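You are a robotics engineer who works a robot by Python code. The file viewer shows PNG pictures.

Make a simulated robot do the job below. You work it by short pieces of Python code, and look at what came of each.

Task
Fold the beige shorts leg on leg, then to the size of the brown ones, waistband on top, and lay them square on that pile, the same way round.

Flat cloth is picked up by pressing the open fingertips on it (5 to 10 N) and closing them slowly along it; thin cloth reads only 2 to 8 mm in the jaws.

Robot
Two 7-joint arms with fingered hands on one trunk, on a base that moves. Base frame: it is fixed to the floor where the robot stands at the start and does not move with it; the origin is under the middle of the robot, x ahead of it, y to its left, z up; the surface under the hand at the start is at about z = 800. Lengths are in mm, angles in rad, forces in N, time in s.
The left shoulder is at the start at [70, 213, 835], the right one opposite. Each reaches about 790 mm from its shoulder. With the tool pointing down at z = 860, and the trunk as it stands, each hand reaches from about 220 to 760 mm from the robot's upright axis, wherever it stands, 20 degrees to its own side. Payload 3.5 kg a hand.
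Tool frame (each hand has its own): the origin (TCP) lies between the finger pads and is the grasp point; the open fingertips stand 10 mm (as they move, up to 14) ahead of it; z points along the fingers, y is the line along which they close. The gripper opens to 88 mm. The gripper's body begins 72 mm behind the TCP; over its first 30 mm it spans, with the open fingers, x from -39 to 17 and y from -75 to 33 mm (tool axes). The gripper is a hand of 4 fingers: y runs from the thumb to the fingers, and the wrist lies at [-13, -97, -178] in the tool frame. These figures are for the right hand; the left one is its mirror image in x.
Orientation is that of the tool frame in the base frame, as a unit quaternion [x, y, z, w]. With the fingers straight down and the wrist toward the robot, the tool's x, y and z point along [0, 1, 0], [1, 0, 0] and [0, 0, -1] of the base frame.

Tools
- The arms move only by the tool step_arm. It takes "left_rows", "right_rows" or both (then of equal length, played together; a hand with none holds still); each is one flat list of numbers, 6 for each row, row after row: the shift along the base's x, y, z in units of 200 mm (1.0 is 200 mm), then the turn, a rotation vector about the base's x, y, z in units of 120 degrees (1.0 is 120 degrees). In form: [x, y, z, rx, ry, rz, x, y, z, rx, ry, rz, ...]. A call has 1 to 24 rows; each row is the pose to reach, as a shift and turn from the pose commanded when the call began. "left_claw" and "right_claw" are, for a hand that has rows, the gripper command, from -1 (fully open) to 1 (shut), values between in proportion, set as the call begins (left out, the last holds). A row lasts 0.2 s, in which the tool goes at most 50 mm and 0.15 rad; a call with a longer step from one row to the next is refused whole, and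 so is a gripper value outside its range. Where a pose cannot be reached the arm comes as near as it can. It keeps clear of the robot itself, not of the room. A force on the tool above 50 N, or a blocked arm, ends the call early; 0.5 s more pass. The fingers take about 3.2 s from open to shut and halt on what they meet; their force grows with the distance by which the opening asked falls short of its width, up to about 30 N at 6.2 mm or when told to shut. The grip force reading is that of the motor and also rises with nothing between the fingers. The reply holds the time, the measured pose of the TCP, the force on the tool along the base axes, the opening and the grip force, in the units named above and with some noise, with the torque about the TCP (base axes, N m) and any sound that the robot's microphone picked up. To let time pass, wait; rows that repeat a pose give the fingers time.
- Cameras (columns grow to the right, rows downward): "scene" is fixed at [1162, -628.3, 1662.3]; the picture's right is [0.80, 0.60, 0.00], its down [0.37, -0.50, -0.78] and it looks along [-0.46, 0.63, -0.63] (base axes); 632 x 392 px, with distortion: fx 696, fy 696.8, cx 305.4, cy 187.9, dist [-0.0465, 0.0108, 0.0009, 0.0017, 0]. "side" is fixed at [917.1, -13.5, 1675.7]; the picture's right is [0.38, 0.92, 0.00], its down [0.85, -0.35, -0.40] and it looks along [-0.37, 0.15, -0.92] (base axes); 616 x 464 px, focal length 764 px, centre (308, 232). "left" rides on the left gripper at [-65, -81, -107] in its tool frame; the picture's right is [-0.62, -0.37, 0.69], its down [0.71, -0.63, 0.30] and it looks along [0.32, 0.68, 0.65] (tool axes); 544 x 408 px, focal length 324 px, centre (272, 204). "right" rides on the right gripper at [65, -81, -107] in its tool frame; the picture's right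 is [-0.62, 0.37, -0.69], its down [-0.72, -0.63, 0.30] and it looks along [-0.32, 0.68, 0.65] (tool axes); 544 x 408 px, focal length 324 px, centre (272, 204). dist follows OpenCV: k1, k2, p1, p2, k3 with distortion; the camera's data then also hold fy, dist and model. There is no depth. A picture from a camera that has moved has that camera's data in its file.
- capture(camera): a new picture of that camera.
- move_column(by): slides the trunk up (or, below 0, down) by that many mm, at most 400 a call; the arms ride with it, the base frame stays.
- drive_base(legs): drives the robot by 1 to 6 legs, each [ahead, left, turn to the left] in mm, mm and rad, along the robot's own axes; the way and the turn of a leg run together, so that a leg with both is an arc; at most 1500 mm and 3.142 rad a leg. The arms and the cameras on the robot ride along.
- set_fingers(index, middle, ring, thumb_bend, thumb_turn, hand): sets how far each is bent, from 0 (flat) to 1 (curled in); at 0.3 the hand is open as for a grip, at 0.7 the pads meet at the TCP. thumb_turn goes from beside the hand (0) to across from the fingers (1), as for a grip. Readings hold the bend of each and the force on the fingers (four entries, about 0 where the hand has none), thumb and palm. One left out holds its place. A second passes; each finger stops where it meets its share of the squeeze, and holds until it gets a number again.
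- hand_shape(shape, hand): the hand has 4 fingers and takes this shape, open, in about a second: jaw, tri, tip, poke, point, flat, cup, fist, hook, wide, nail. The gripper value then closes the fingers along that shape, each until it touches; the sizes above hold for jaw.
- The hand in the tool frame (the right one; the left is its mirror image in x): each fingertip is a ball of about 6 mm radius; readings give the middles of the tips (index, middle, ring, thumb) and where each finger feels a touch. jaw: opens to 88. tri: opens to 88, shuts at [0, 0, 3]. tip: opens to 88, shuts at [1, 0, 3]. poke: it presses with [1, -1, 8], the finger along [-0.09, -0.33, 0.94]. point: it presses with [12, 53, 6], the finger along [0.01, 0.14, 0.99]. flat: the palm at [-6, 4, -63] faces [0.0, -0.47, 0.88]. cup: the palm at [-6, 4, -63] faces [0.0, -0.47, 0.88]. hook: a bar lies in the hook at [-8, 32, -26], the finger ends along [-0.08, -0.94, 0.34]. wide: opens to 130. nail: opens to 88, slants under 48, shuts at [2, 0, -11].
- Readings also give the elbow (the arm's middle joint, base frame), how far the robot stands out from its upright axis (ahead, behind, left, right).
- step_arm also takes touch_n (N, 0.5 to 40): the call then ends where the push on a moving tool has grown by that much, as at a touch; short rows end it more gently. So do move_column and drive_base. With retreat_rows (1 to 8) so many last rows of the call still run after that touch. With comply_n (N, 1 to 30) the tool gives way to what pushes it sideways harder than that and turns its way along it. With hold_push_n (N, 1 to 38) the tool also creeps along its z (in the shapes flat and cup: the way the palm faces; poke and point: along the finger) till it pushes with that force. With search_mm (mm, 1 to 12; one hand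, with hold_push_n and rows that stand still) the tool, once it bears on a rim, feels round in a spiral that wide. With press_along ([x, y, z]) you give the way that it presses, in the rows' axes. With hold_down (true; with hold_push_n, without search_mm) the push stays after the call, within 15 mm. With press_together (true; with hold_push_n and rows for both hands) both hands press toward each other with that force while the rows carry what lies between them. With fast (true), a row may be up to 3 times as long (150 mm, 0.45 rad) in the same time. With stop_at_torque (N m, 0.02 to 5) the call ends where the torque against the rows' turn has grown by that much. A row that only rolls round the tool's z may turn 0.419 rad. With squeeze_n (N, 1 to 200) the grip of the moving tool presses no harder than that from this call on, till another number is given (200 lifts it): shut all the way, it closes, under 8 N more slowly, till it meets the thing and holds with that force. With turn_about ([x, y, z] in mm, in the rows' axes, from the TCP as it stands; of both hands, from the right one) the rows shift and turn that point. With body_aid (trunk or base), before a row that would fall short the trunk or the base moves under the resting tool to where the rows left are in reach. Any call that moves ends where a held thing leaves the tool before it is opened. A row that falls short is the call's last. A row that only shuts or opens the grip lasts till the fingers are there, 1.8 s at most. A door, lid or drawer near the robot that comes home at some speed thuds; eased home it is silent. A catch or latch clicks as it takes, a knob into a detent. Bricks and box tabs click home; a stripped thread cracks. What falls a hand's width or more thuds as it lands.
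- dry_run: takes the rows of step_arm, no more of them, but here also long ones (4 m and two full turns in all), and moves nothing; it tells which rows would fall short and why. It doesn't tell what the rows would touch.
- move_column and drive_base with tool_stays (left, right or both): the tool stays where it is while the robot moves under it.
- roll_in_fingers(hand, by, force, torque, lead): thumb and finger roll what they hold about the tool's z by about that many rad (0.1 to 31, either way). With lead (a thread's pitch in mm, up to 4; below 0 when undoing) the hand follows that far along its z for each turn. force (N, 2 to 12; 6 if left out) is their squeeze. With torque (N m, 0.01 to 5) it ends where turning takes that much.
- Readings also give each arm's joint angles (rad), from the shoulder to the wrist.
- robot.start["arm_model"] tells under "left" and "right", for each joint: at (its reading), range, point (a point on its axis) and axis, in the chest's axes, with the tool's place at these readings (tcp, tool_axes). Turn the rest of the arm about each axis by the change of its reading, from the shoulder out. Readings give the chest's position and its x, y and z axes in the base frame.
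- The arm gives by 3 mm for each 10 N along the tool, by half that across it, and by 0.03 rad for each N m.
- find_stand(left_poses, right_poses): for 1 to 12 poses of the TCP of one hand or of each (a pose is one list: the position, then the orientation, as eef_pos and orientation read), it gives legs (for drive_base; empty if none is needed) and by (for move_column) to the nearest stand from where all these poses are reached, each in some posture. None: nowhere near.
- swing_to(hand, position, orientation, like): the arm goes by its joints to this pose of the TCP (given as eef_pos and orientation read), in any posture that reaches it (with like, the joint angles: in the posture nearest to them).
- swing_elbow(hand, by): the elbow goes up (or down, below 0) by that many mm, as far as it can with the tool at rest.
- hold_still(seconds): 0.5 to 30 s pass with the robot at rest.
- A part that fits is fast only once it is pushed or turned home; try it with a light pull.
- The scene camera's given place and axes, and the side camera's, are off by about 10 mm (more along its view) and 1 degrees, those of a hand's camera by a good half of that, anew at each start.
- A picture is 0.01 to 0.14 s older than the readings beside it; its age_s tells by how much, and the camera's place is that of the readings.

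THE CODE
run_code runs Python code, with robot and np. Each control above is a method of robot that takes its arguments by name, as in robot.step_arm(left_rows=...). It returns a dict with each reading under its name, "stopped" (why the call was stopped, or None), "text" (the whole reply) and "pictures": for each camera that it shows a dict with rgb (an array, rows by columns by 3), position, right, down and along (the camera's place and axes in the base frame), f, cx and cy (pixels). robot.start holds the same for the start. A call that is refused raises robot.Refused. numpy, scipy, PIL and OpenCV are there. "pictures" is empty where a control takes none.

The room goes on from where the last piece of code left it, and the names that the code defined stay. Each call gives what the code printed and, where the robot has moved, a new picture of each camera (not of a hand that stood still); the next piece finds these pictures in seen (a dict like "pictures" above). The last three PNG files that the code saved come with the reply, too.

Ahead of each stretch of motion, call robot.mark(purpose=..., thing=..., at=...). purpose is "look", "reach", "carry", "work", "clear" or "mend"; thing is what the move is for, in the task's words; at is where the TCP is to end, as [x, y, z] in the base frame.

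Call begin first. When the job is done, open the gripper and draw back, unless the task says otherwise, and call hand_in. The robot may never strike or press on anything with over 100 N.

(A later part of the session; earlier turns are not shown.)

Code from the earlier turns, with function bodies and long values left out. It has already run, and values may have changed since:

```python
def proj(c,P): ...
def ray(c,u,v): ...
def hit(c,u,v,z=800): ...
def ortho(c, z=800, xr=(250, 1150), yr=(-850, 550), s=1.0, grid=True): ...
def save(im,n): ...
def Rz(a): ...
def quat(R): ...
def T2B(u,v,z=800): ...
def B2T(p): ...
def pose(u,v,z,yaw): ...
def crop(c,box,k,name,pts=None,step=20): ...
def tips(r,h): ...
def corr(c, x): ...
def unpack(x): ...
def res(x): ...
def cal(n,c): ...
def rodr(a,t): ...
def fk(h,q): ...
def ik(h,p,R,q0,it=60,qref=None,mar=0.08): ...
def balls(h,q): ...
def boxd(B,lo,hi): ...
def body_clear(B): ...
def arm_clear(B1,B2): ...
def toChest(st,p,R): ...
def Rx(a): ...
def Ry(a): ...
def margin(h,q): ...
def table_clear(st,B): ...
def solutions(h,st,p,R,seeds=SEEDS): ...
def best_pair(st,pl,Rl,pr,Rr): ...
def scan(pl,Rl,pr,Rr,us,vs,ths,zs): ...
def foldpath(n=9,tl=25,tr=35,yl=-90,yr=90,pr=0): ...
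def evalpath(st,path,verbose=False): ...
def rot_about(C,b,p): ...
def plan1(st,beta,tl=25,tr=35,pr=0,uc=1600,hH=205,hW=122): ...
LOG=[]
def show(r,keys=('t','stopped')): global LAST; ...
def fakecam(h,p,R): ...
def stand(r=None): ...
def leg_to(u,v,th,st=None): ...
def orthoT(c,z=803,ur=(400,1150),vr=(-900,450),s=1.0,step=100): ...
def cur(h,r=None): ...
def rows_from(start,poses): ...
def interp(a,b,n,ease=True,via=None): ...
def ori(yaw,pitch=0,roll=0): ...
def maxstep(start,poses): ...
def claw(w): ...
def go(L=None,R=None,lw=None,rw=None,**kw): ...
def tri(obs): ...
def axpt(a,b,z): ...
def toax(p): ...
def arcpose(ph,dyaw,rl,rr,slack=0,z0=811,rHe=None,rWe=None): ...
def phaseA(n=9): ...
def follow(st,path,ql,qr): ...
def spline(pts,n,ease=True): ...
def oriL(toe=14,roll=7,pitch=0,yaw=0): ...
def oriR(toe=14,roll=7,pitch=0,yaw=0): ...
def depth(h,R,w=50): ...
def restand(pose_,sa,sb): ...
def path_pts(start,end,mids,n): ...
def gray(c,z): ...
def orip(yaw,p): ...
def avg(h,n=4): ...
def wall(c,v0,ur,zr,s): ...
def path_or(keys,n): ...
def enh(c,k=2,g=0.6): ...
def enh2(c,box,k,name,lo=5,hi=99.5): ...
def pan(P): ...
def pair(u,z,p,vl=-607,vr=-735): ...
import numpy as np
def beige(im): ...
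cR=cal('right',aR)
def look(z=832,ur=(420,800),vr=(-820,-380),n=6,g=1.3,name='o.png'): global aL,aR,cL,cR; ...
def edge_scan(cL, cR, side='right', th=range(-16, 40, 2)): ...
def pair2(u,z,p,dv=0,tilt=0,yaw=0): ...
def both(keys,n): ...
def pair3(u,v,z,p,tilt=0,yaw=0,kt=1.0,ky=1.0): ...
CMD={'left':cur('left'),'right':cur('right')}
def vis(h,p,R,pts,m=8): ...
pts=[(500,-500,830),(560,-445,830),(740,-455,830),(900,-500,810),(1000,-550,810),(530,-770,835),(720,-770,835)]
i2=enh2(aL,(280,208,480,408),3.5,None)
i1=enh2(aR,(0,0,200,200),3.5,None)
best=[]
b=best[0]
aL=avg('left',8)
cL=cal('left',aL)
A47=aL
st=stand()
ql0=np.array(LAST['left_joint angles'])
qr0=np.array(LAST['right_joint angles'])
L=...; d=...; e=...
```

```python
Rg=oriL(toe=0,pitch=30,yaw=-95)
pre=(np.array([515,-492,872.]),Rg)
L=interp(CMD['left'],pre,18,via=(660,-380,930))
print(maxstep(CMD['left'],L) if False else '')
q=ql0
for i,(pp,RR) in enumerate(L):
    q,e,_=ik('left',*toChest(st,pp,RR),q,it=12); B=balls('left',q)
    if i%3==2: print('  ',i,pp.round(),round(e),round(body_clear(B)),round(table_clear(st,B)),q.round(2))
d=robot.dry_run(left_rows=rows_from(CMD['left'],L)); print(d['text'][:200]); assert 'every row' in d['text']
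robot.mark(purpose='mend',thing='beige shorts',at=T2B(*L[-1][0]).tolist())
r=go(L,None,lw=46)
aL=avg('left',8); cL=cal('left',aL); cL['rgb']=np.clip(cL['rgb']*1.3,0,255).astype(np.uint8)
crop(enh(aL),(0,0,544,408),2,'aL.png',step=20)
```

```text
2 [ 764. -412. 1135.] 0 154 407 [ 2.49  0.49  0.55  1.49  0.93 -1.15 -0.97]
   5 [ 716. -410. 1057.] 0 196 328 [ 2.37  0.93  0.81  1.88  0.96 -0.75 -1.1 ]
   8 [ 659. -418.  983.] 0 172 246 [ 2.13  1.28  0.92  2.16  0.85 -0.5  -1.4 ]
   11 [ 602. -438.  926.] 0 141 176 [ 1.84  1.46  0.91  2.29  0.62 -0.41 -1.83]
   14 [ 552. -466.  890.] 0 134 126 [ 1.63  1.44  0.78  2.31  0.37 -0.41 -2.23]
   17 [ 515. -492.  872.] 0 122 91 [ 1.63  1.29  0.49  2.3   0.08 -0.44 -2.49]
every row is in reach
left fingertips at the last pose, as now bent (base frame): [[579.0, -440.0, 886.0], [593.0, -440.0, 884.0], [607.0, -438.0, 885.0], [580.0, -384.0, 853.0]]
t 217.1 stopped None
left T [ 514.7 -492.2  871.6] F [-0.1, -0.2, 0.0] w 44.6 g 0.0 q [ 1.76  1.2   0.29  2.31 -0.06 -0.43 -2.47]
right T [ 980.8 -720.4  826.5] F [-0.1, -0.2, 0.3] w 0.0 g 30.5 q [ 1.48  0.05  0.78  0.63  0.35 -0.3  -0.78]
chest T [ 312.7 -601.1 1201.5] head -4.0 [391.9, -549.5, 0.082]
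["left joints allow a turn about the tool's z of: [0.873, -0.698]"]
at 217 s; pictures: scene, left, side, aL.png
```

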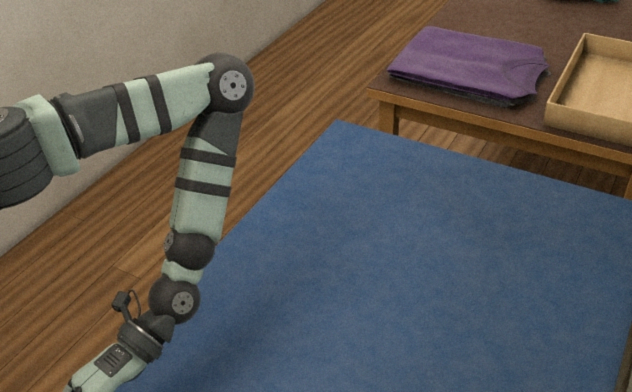

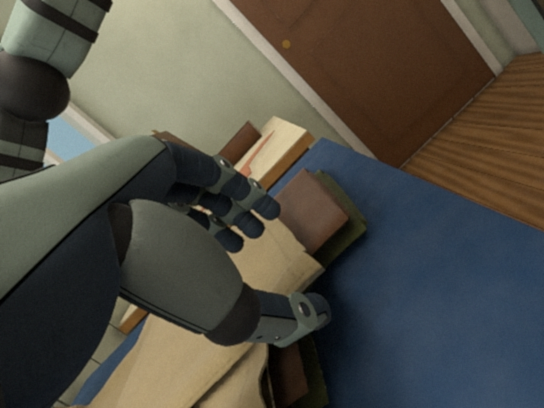

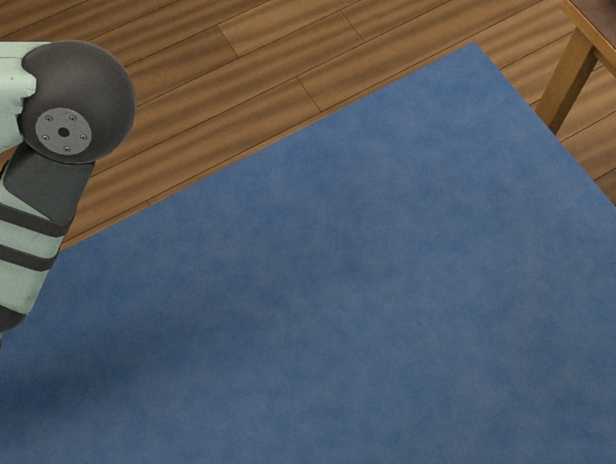

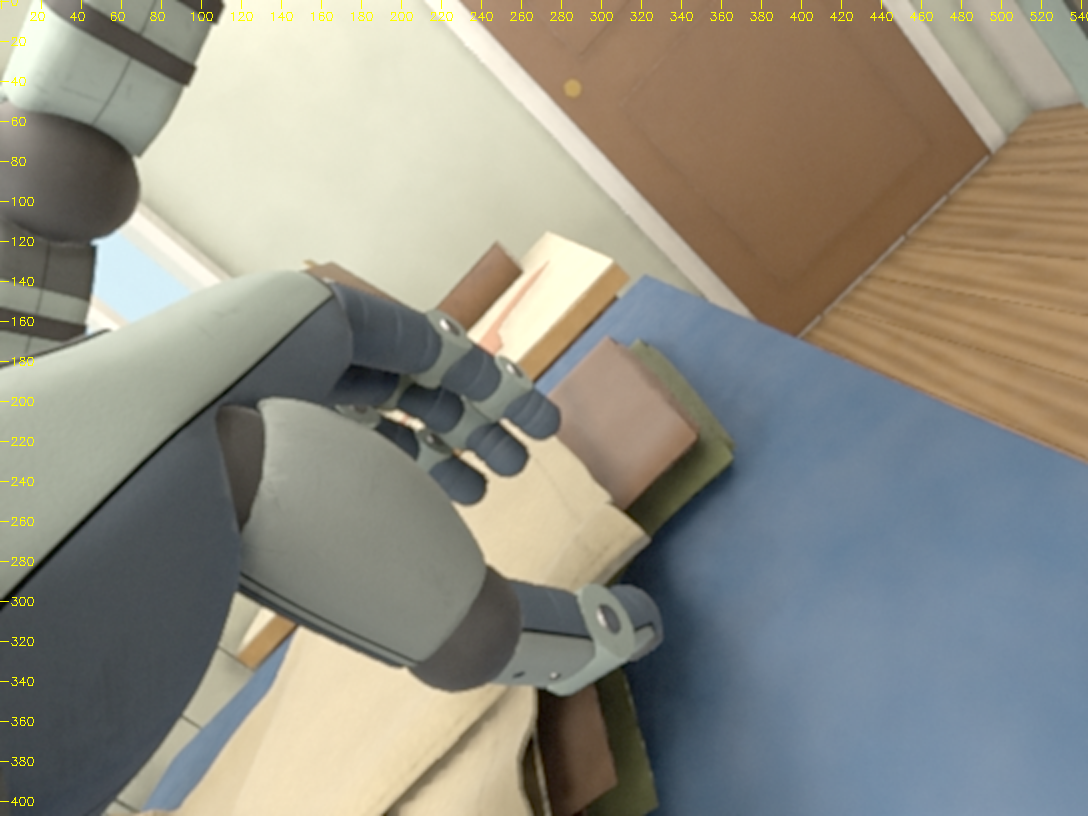

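```python
P48=dict(seen); A48=aL
c47=cal('left',A47)
print('upL',tri([(c47,(474.5,229)),(cL,(325,269))]))
print('kink',tri([(c47,(479,209)),(cL,(305,251))]))
print('brown corner',tri([(c47,(500,201)),(cL,(348,218))]))
print([B2T(t).round(1) for t in tips(LAST,'left')])
print(depth('left',Rg,44))
enh2(aL,(220,190,380,408),4,'r.png')
```

```text
upL (array([ 508.3, -518.2,  838.7]), [2.3, 5.5])
kink (array([ 516.2, -549.5,  839.2]), [1.2, 2.4])
brown corner (array([ 482. , -579.5,  820.7]), [1.3, 2.3])
[array([ 506.3, -518.3,  884.6]), array([ 520.9, -519.8,  882.4]), array([ 535.3, -520.9,  883.5]), array([ 516.6, -467.9,  855.1])]
[[ -7.4 -25.   11.8]
 [  6.6 -26.8  10.7]
 [ 20.5 -27.5  11.6]
 [  1.7  22.9 -16.2]]
at 217 s; pictures: r.png
```

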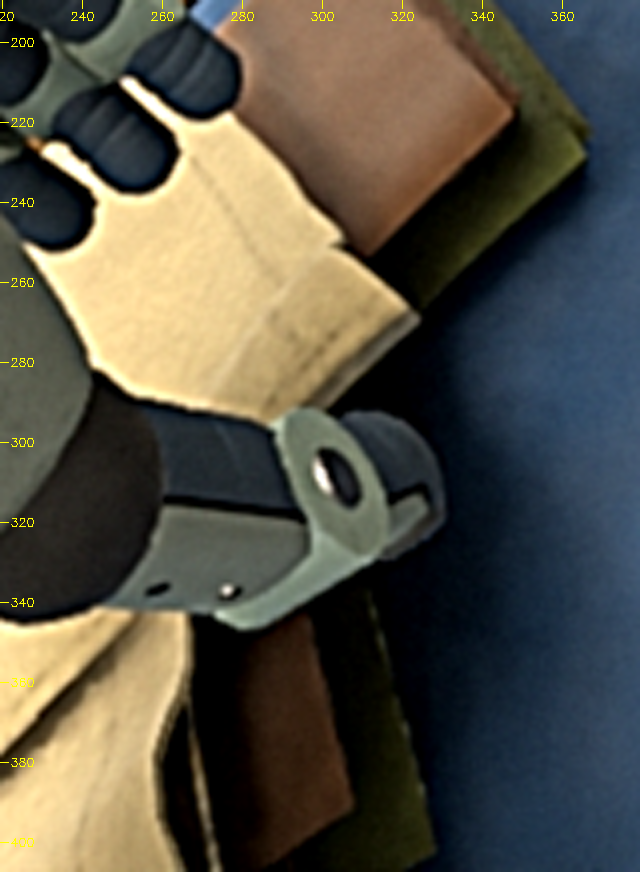

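```python
L=path_pts(CMD['left'],(np.array([524,-540,840.]),Rg),[np.array([520,-500,852.]),np.array([523,-518,841.])],7)
d=robot.dry_run(left_rows=rows_from(CMD['left'],L)); assert 'every row' in d['text'],d['text']
robot.mark(purpose='mend',thing='beige shorts',at=T2B(*L[-1][0]).tolist())
r=go(L,None)
P49=r['pictures']
if not r['stopped'] and np.linalg.norm(r['left_force'])<3:
    r=go([CMD['left']],None,lw=0)
print(r['left_finger forces'])
```

```text
t 219.0 stopped None
left T [ 523.1 -539.3  839.8] F [-2.0, 1.9, 0.5] w 46.1 g 0.1 q [ 1.48  0.96  0.46  2.22 -0.25 -0.29 -2.4 ]
right T [ 980.7 -720.3  826.6] F [0.0, -0.1, 0.5] w 0.0 g 30.2 q [ 1.48  0.05  0.78  0.63  0.34 -0.3  -0.78]
chest T [ 312.4 -600.9 1201.5] head -4.0 [391.8, -549.4, 0.082]
["left joints allow a turn about the tool's z of: [1.396, -1.047]"]
t 222.3 stopped None
left T [ 524.9 -541.2  842.4] F [-0.9, -1.7, 6.3] w 0.0 g 29.6 q [ 1.49  0.95  0.46  2.22 -0.25 -0.29 -2.4 ]
right T [ 980.7 -720.5  826.2] F [0.1, -0.1, 0.6] w 0.0 g 30.0 q [ 1.48  0.05  0.78  0.63  0.34 -0.3  -0.78]
chest T [ 312.6 -601.6 1201.5] head -4.0 [391.9, -549.5, 0.082]
["left joints allow a turn about the tool's z of: [1.396, -1.047]"]
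[0.1, 0.0, 0.1, 0.1, 0.0, 0.1]
at 222 s; pictures: scene, left, side
```

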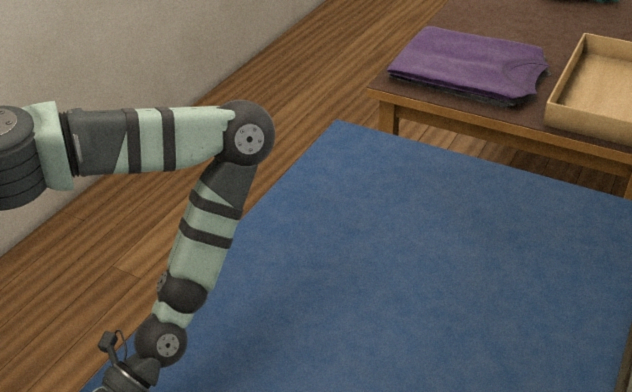

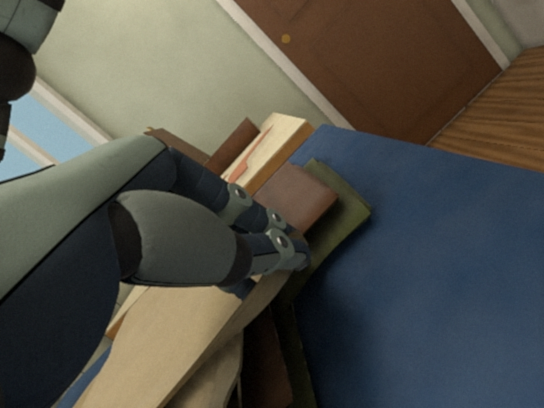

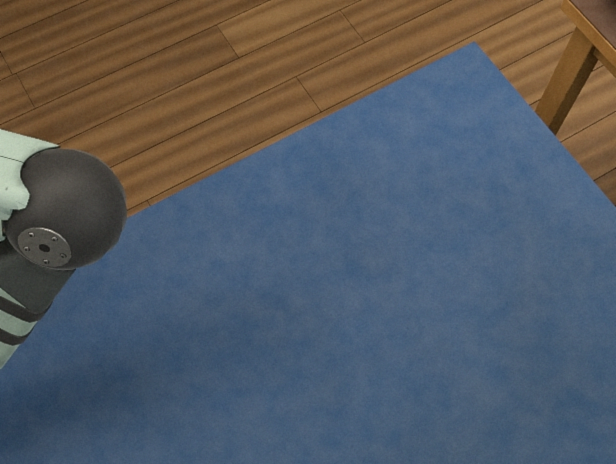

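```python
aL=avg('left',8)
i1=enh2(P49['left'],(190,170,370,350),4,None); i2=enh2(aL,(190,170,370,350),4,None)
save(np.hstack([i1,i2]),'r.png')
print([B2T(t).round(1) for t in tips(LAST,'left')],LAST['left_ft_torque'],LAST['left_bend']); print([k for k in LAST if 'touch' in k]); print(LAST['text'][-900:])
```

```text
Traceback (most recent call last):
  File "code128", line 2, in <module>
    i1=enh2(P49['left'],(190,170,370,350),4,None); i2=enh2(aL,(190,170,370,350),4,None)
            ~~~^^^^^^^^
KeyError: 'left'
at 223 s; pictures: none, as the robot has not moved
```

```python
i2=enh2(aL,(170,170,370,400),4.5,'r.png')
print([B2T(t).round(1) for t in tips(LAST,'left')],LAST['left_ft_torque'],LAST['left_bend']); print([k for k in LAST if 'touch' in k])
```

```text
[array([ 518.5, -548.4,  841.9]), array([ 532.4, -544.2,  838.7]), array([ 547.3, -538.1,  839. ]), array([ 519.2, -539.3,  839.1])] [0.01, -0.17, 0.07] [0.65, 0.72, 0.74, 0.7, 0.99]
[]
at 223 s; pictures: r.png
```

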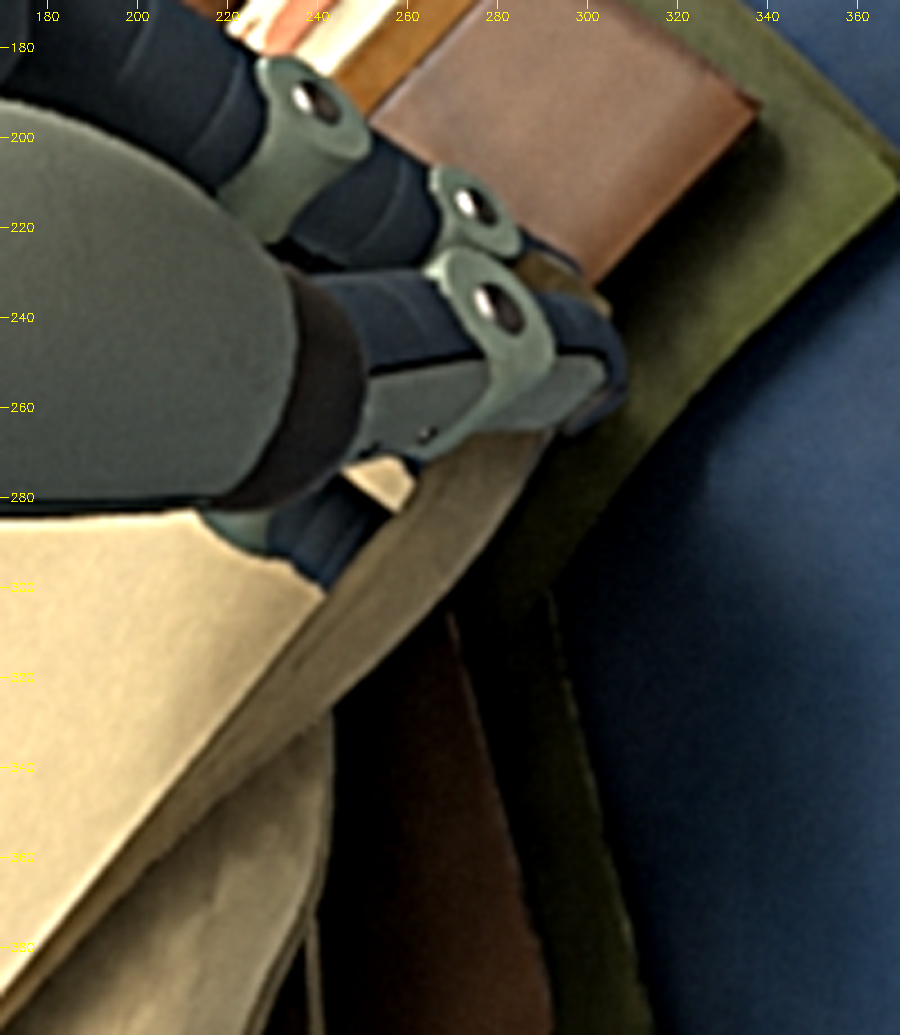

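```python
CMD['left']=cur('left')
Rt=oriL(toe=0,pitch=30,yaw=-103)
L=path_or([CMD['left'],(np.array([526,-536,862.]),Rg),(np.array([542,-503,872.]),oriL(toe=0,pitch=30,yaw=-99)),(np.array([566,-468,858.]),Rt)],11)
d=robot.dry_run(left_rows=rows_from(CMD['left'],L)); assert 'every row' in d['text'],d['text']
robot.mark(purpose='mend',thing='beige shorts',at=T2B(*L[-1][0]).tolist())
r=go(L,None)
aL=avg('left',8); cL=cal('left',aL); cL['rgb']=np.clip(cL['rgb']*1.3,0,255).astype(np.uint8)
crop(enh(aL),(0,0,544,408),2,'aL.png',step=20)
aR=avg('right',4); save(enh(aR),'aR.png')
```

```text
t 225.8 stopped None
left T [ 565.2 -467.   855. ] F [-0.2, -1.0, -0.1] w 0.0 g 13.7 q [ 1.74  1.06  0.38  2.06 -0.05 -0.69 -2.4 ]
right T [ 980.8 -720.2  826.4] F [-0.1, -0.5, 0.3] w 0.0 g 30.2 q [ 1.48  0.05  0.78  0.63  0.34 -0.3  -0.78]
chest T [ 312.9 -601.1 1202.7] head -4.0 [391.9, -549.5, 0.082]
["left joints allow a turn about the tool's z of: [1.222, -1.396]"]
at 226 s; pictures: scene, left, side, aL.png, aR.png
```

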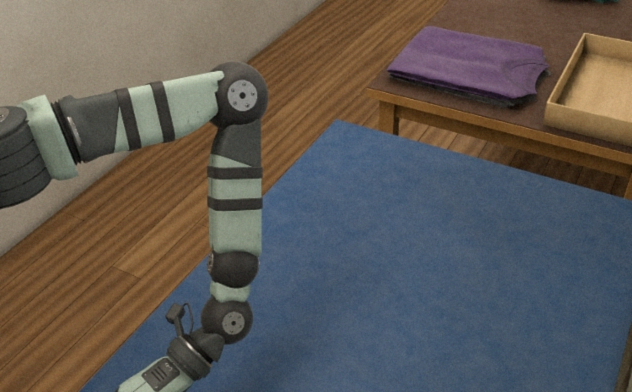

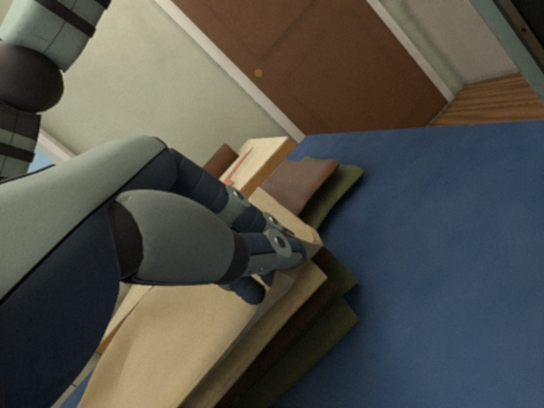

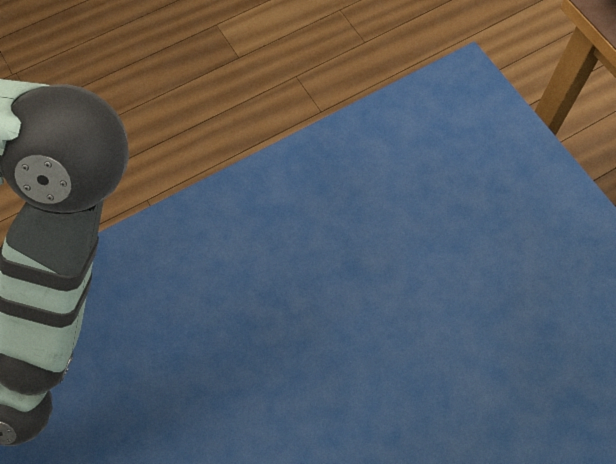

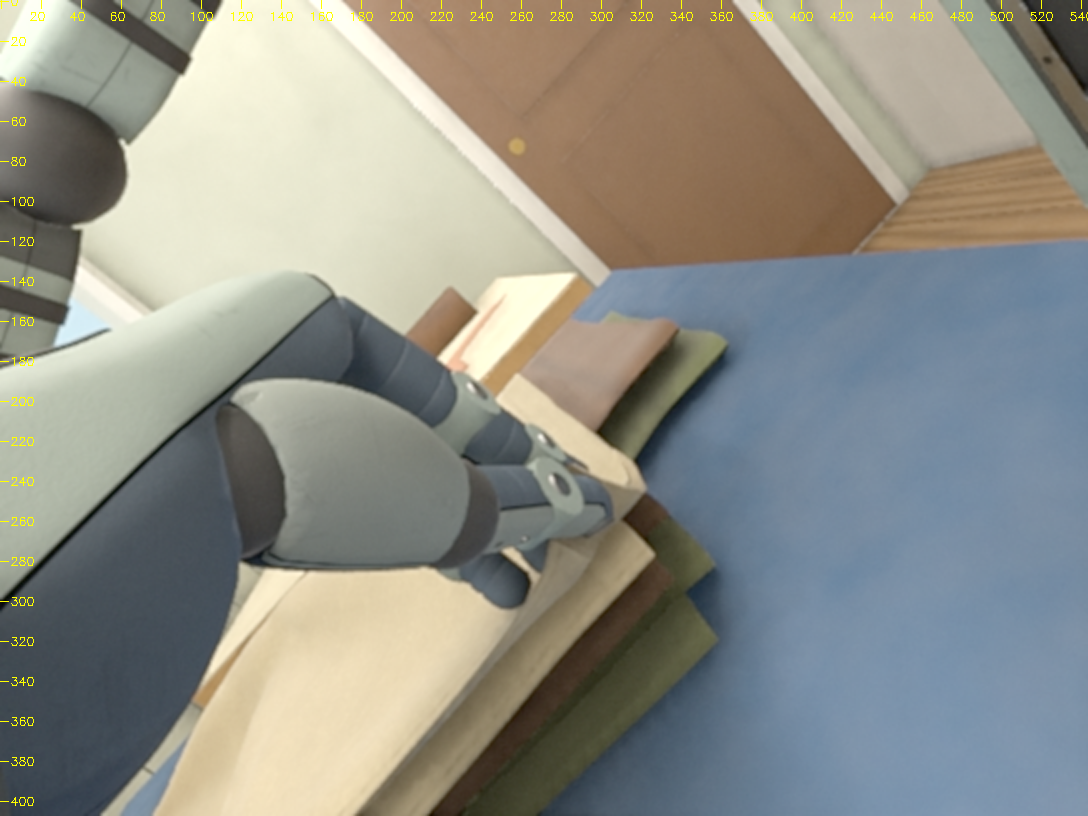

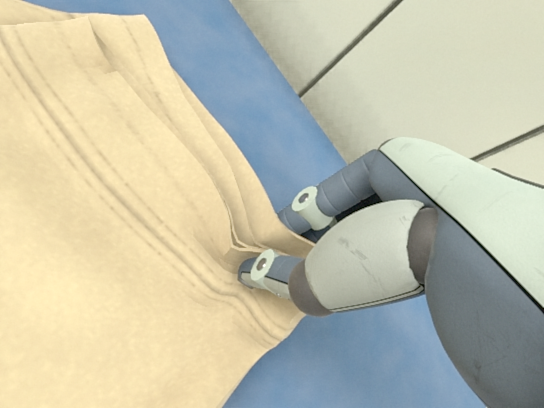

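```python
P50=dict(seen); A50=aL
for nm,uv in(('up corner',(323,245)),('lo corner',(327,277)),('up right',(260,187)),('up edge1',(240,333)),('up edge2',(180,406)),('lo edge1',(270,345)),('lo edge2',(218,404)),('brown c',(339,161)),('green c',(358,319))):
    print(nm,[B2T(hit(cL,*uv,z)).round().astype(int).tolist() for z in(810,825,835,845,855)])
print(tri([(c47,(428,248)),(cL,(327,277))]))
print([B2T(t).round(1) for t in tips(LAST,'left')],LAST['left_bend'],LAST['left_finger forces'])
enh2(aL,(210,170,370,330),6,'r.png')
```

```text
up corner [[549, -535, 810], [548, -505, 825], [548, -485, 835], [548, -464, 845], [547, -444, 855]]
lo corner [[561, -502, 810], [559, -477, 825], [557, -460, 835], [556, -442, 845], [554, -425, 855]]
up right [[554, -842, 810], [553, -767, 825], [552, -717, 835], [551, -666, 845], [550, -616, 855]]
up edge1 [[635, -535, 810], [622, -505, 825], [613, -485, 835], [604, -464, 845], [596, -444, 855]]
up edge2 [[696, -526, 810], [674, -497, 825], [660, -477, 835], [645, -458, 845], [630, -439, 855]]
lo edge1 [[613, -496, 810], [603, -471, 825], [596, -455, 835], [590, -438, 845], [583, -422, 855]]
lo edge2 [[658, -493, 810], [642, -469, 825], [631, -453, 835], [620, -436, 845], [609, -420, 855]]
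brown c [[478, -637, 810], [488, -592, 825], [495, -562, 835], [501, -531, 845], [508, -501, 855]]
green c [[562, -456, 810], [560, -438, 825], [558, -425, 835], [556, -412, 845], [555, -400, 855]]
(array([ 555.6, -460. ,  835.9]), [1.3, 4.1])
[array([ 559.7, -476.3,  855.8]), array([ 573. , -466.5,  851. ]), array([ 587.4, -468.5,  851.1]), array([ 560.7, -466.9,  852.3])] [0.61, 0.74, 0.73, 0.7, 1.0] [0.0, 0.1, 0.1, 0.0, 0.0, 0.1]
at 226 s; pictures: r.png
```

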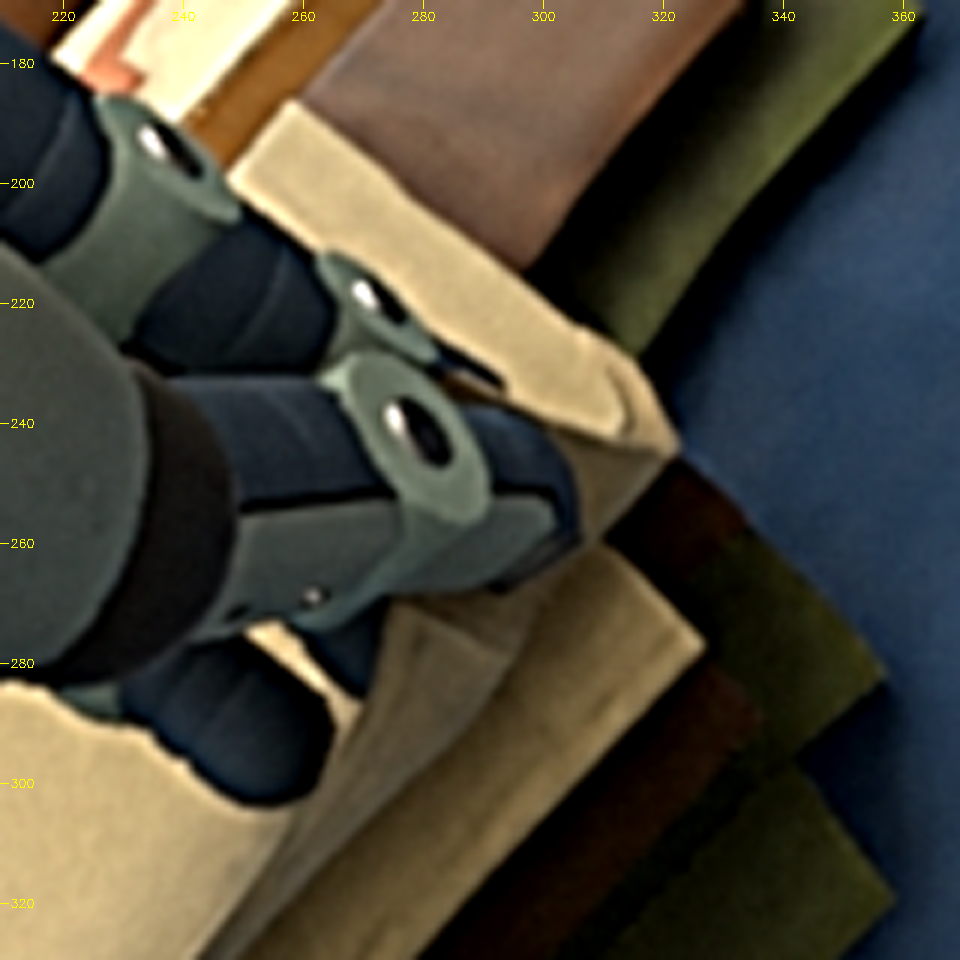

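```python
pts=[(550,-455,835),(740,-460,835),(900,-500,810),(1000,-560,810),(550,-740,835),(720,-770,835)]
best=[]; st=stand(); ql0=np.array(LAST['left_joint angles'])
for u in(660,700,740,780):
  for v in(-440,-480,-520):
    for z in(980,1020,1060,1100):
      for p in(-30,-20,-10,0):
        for yaw in(-75,-60,-45,-30):
            R_=oriL(toe=0,pitch=p,yaw=yaw); ok_,uv=vis('left',np.array([u,v,z],float),R_,pts,3)
            if all(ok_): best.append((np.linalg.norm(np.array([u,v,z])-[565,-467,855])+np.linalg.norm(np.array([u,v,z])-[1000,-590,860])+3*abs(p),u,v,z,p,yaw))
best.sort()
for b in best[:8]:
    q,e,_=ik('left',*toChest(st,np.array(b[1:4],float),oriL(toe=0,pitch=b[4],yaw=b[5])),ql0,it=30); print(np.round(b),round(e),q.round(2))
```

```text
[ 550.  660. -440.  980.    0.  -75.] 0 [ 1.99  1.3   1.12  2.32  0.84 -0.29 -1.66]
[ 612.  660. -480. 1020.  -10.  -75.] 0 [ 2.14  1.    1.16  2.32  0.92 -0.32 -1.32]
[ 640.  660. -520. 1020.  -20.  -75.] 0 [ 2.2   0.66  1.11  2.23  0.9  -0.35 -1.12]
[ 642.  660. -480. 1020.  -20.  -75.] 0 [ 2.24  0.8   1.07  2.27  0.94 -0.38 -1.23]
[ 666.  660. -480. 1060.  -10.  -75.] 0 [ 2.24  0.99  1.22  2.3   0.97 -0.45 -1.27]
[ 693.  660. -520. 1060.  -20.  -75.] 0 [ 2.28  0.68  1.17  2.21  0.95 -0.48 -1.1 ]
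[ 723.  660. -520. 1060.  -30.  -75.] 0 [ 2.35  0.49  1.09  2.12  0.96 -0.58 -1.06]
[ 724.  660. -480. 1100.  -10.  -75.] 0 [ 2.32  0.98  1.27  2.26  1.02 -0.57 -1.24]
at 226 s; pictures: none, as the robot has not moved
```

```python
CMD['left']=cur('left')
a=CMD['left']; m=(np.array([565,-458,864.]),Rt)
L=interp(a,m,4,ease=False)+path_or([m,(np.array([570,-435,885.]),Rt),(np.array([610,-440,945.]),oriL(toe=0,pitch=14,yaw=-90)),(np.array([662,-470,1015.]),oriL(toe=0,pitch=-8,yaw=-75))],11)
d=robot.dry_run(left_rows=rows_from(CMD['left'],L)); assert 'every row' in d['text'],d['text']
robot.mark(purpose='clear',thing='beige shorts',at=T2B(*L[-1][0]).tolist())
r=go(L,None,lw=52)
aL=avg('left',8); cL=cal('left',aL); cL['rgb']=np.clip(cL['rgb']*1.3,0,255).astype(np.uint8)
save(np.hstack([orthoT(cL,838,(440,1080),(-850,-390),1.4),orthoT(cL,808,(440,1080),(-850,-390),1.4)]),'o.png')
```

```text
t 229.8 stopped None
left T [ 662.1 -470.1 1015.6] F [-0.2, 0.0, -0.1] w 51.5 g 0.0 q [ 2.57  0.85  0.54  2.35  0.49 -0.35 -1.33]
right T [ 980.9 -720.5  826.5] F [0.0, -0.4, 0.3] w 0.0 g 30.3 q [ 1.48  0.05  0.78  0.63  0.34 -0.3  -0.78]
chest T [ 312.9 -601.3 1202.1] head -4.0 [391.9, -549.5, 0.082]
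["left joints allow a turn about the tool's z of: [2.094, -0.524]"]
at 230 s; pictures: scene, left, side, o.png
```

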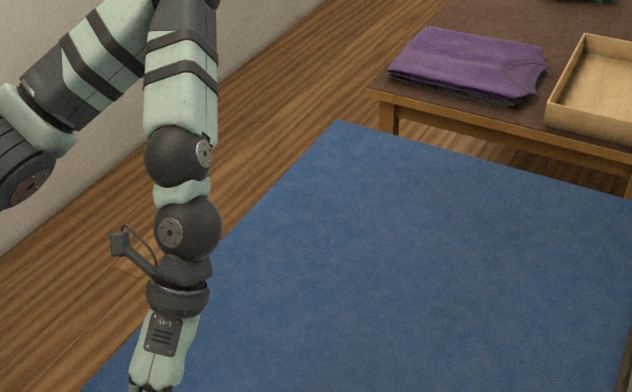

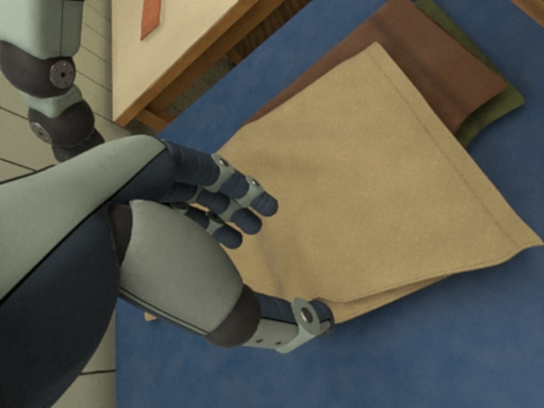

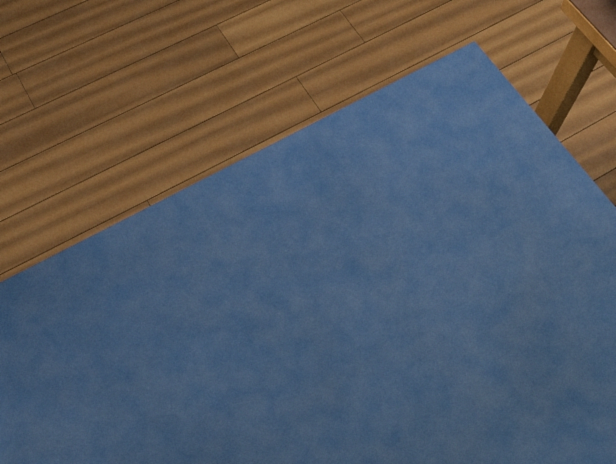

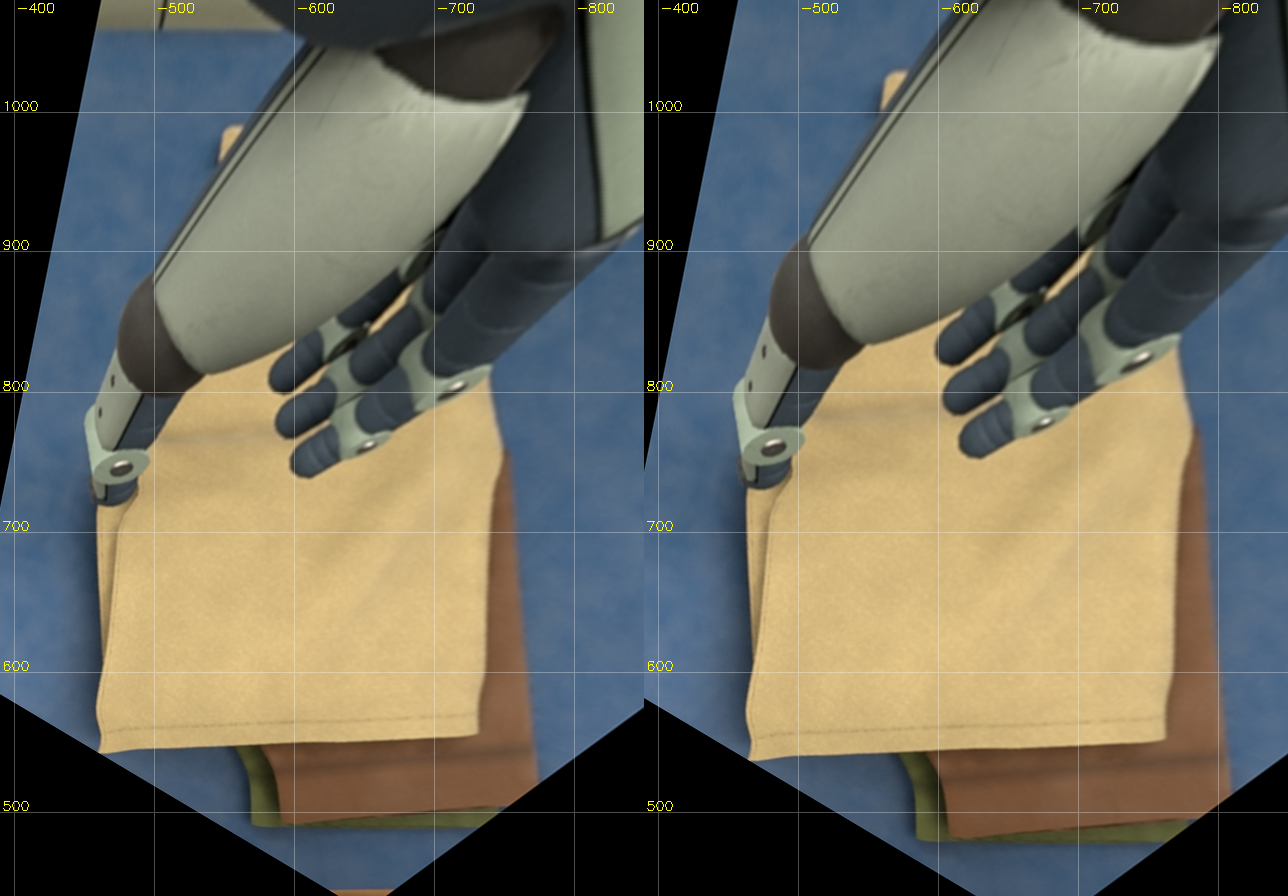

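```python
P51=dict(seen); A51=aL
c47=cal('left',A47); c47['rgb']=np.clip(c47['rgb']*1.5,0,255).astype(np.uint8)
c51=cal('left',A51); c51['rgb']=np.clip(c51['rgb']*1.5,0,255).astype(np.uint8)
save(np.hstack([orthoT(c47,823,(440,820),(-840,-420),1.7),orthoT(c51,823,(440,820),(-840,-420),1.7)]),'o.png')
enh2(A51,(220,0,544,260),3.5,'r.png',lo=1)
print(B2T(c51['position']),B2T(c47['position']))
```

```text
[ 595.86276874 -417.21174985 1142.72771852] [ 817.42086358 -451.48085678 1348.15101876]
at 230 s; pictures: o.png, r.png
```

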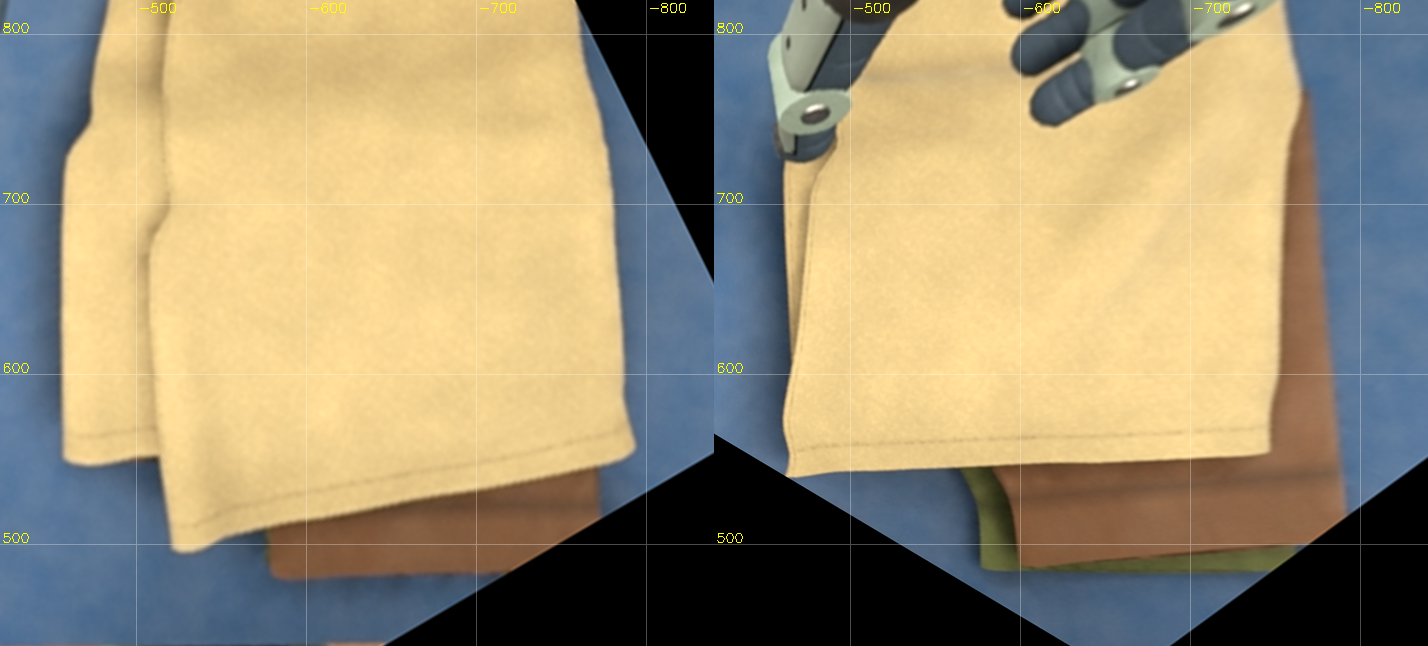

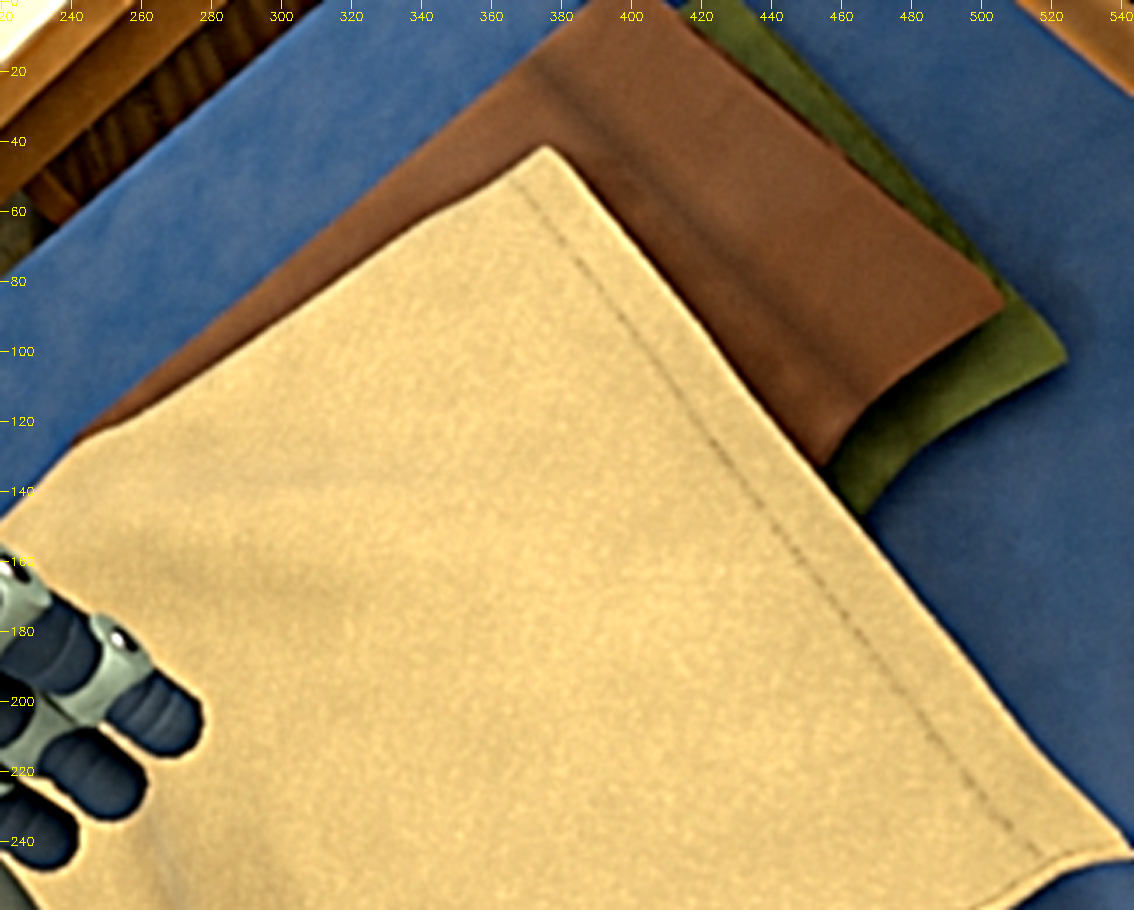

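```python
e=(np.array([1003,-590,848.]),oriL(pitch=10))
L=interp(CMD['left'],e,14,via=(900,-520,990))
d=robot.dry_run(left_rows=rows_from(CMD['left'],L)); assert 'every row' in d['text'],d['text']
ql0=np.array(LAST['left_joint angles']); qr0=np.array(LAST['right_joint angles'])
follow(stand(),[(l,CMD['right']) for l in L[1::3]],ql0,qr0)
robot.mark(purpose='mend',thing='beige shorts',at=T2B(*L[-1][0]).tolist())
r=go(L,None)
look(z=808,ur=(850,1100),vr=(-830,-470))
i2=enh2(aL,(280,208,480,408),3.5,None); i1=enh2(aR,(0,0,200,200),3.5,None)
save(np.hstack([i2,i1]),'r.png')
```

```text
0 0 [156. 127. 289. 102. 220.] [ 2.5   0.73  0.48  2.2   0.34 -0.31 -1.27] [ 1.46  0.05  0.77  0.61  0.34 -0.3  -0.78]
0 0 [166. 127. 263. 102. 153.] [ 2.32  0.54  0.45  1.94  0.14 -0.19 -1.07] [ 1.46  0.05  0.77  0.61  0.34 -0.3  -0.78]
0 0 [154. 127. 215. 102. 107.] [ 2.08  0.37  0.5   1.63  0.08 -0.02 -0.84] [ 1.46  0.05  0.77  0.61  0.34 -0.3  -0.78]
0 0 [146. 127. 156. 102.  73.] [ 1.82  0.21  0.57  1.3   0.14  0.12 -0.64] [ 1.46  0.05  0.77  0.61  0.34 -0.3  -0.78]
0 0 [133. 127. 105. 102.  17.] [ 1.59  0.06  0.63  0.96  0.21  0.18 -0.53] [ 1.46  0.05  0.77  0.61  0.34 -0.3  -0.78]
t 233.1 stopped None
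left T [1002.8 -591.3  847.7] F [-0.8, -0.3, 0.1] w 51.5 g 0.0 q [ 1.57  0.13  0.78  0.99  0.28  0.21 -0.66]
right T [ 981.2 -721.   826.2] F [-0.2, 0.0, 0.6] w 0.0 g 30.2 q [ 1.48  0.06  0.78  0.65  0.35 -0.29 -0.78]
chest T [ 314.1 -602.7 1201.8] head -4.0 [391.9, -549.5, 0.082]
["left joints allow a turn about the tool's z of: [0.873, -0.698]"]
at 233 s; pictures: scene, left, side, o.png, r.png
```

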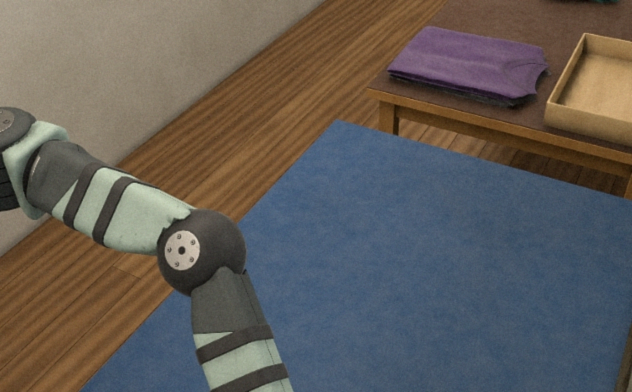

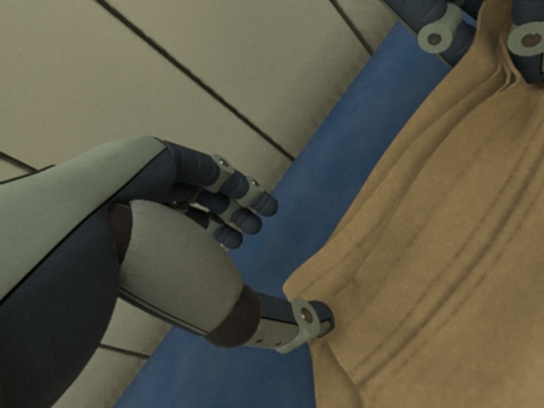

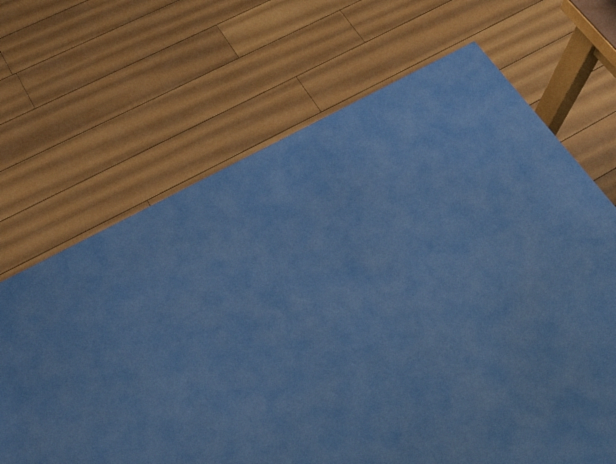

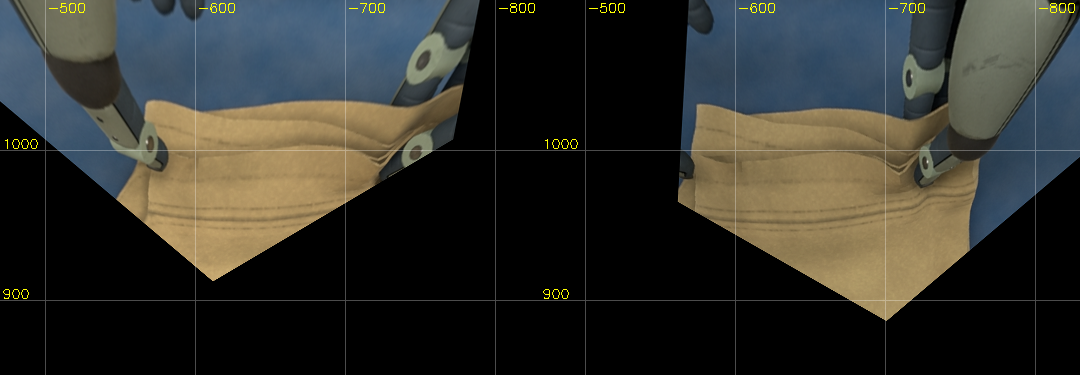

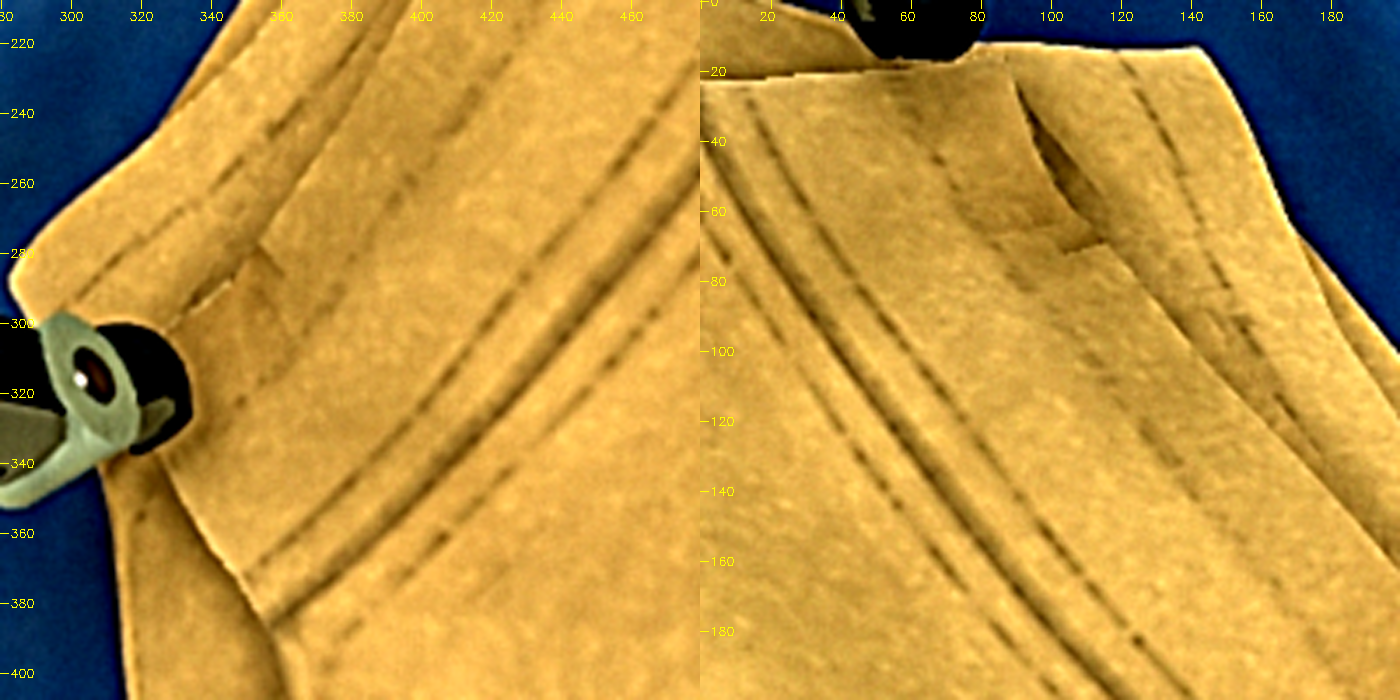

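```python
P52=dict(seen)
a=CMD['left']; e=(np.array([1002,-590,816.]),a[1])
robot.mark(purpose='mend',thing='beige shorts',at=T2B(1032,-590,822).tolist())
r=go(interp(a,e,6,ease=False),None,touch_n=2.0)
a=CMD['left']; print(a[0],B2T(tips(r,'left')[3]))
L=interp(a,(a[0]+[30,2,0],oriL(pitch=11)),7)
d=robot.dry_run(left_rows=rows_from(CMD['left'],L)); assert 'every row' in d['text'],d['text']
r=go(L,None,hold_push_n=3.0,press_along=[0,0,-1])
look(z=808,ur=(850,1100),vr=(-830,-470))
i2=enh2(aL,(280,208,480,408),3.5,None); i1=enh2(aR,(0,0,200,200),3.5,None)
save(np.hstack([i2,i1]),'r.png')
```

```text
t 235.1 stopped stopped in row 6 (left hand): the force on the tool changed by as much as was asked; the commanded pose now lies on the row's line, as far along as the tool got
left T [1003.  -590.8  820.7] F [-0.8, -0.4, 1.7] w 51.5 g 0.0 q [ 1.49  0.09  0.76  0.89  0.23  0.19 -0.67]
right T [ 980.9 -720.8  826.3] F [0.1, -0.1, 0.4] w 0.0 g 30.1 q [ 1.48  0.05  0.78  0.64  0.35 -0.29 -0.78]
chest T [ 313.6 -602.4 1201.7] head -4.0 [391.9, -549.5, 0.082]
["left joints allow a turn about the tool's z of: [0.698, -0.698]", "stopped in row 6 (left hand): the force on the tool changed by as much as was asked; the commanded pose now lies on the row's line, as far along as the tool got"]
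[1002.98513713 -590.84051544  820.7       ] [ 972.03049218 -582.43629691  812.71382026]
t 237.1 stopped None
left T [1032.5 -589.9  821. ] F [-2.9, -1.1, 3.6] w 50.8 g 0.1 q [ 1.4   0.01  0.74  0.6   0.2   0.05 -0.69]
right T [ 980.7 -721.1  826.8] F [0.4, 0.3, 0.6] w 0.0 g 29.6 q [ 1.48  0.05  0.78  0.64  0.35 -0.29 -0.78]
chest T [ 312.9 -602.7 1201.5] head -4.0 [391.9, -549.5, 0.082]
["left joints allow a turn about the tool's z of: [0.349, -0.349]"]
at 237 s; pictures: scene, left, side, o.png, r.png
```

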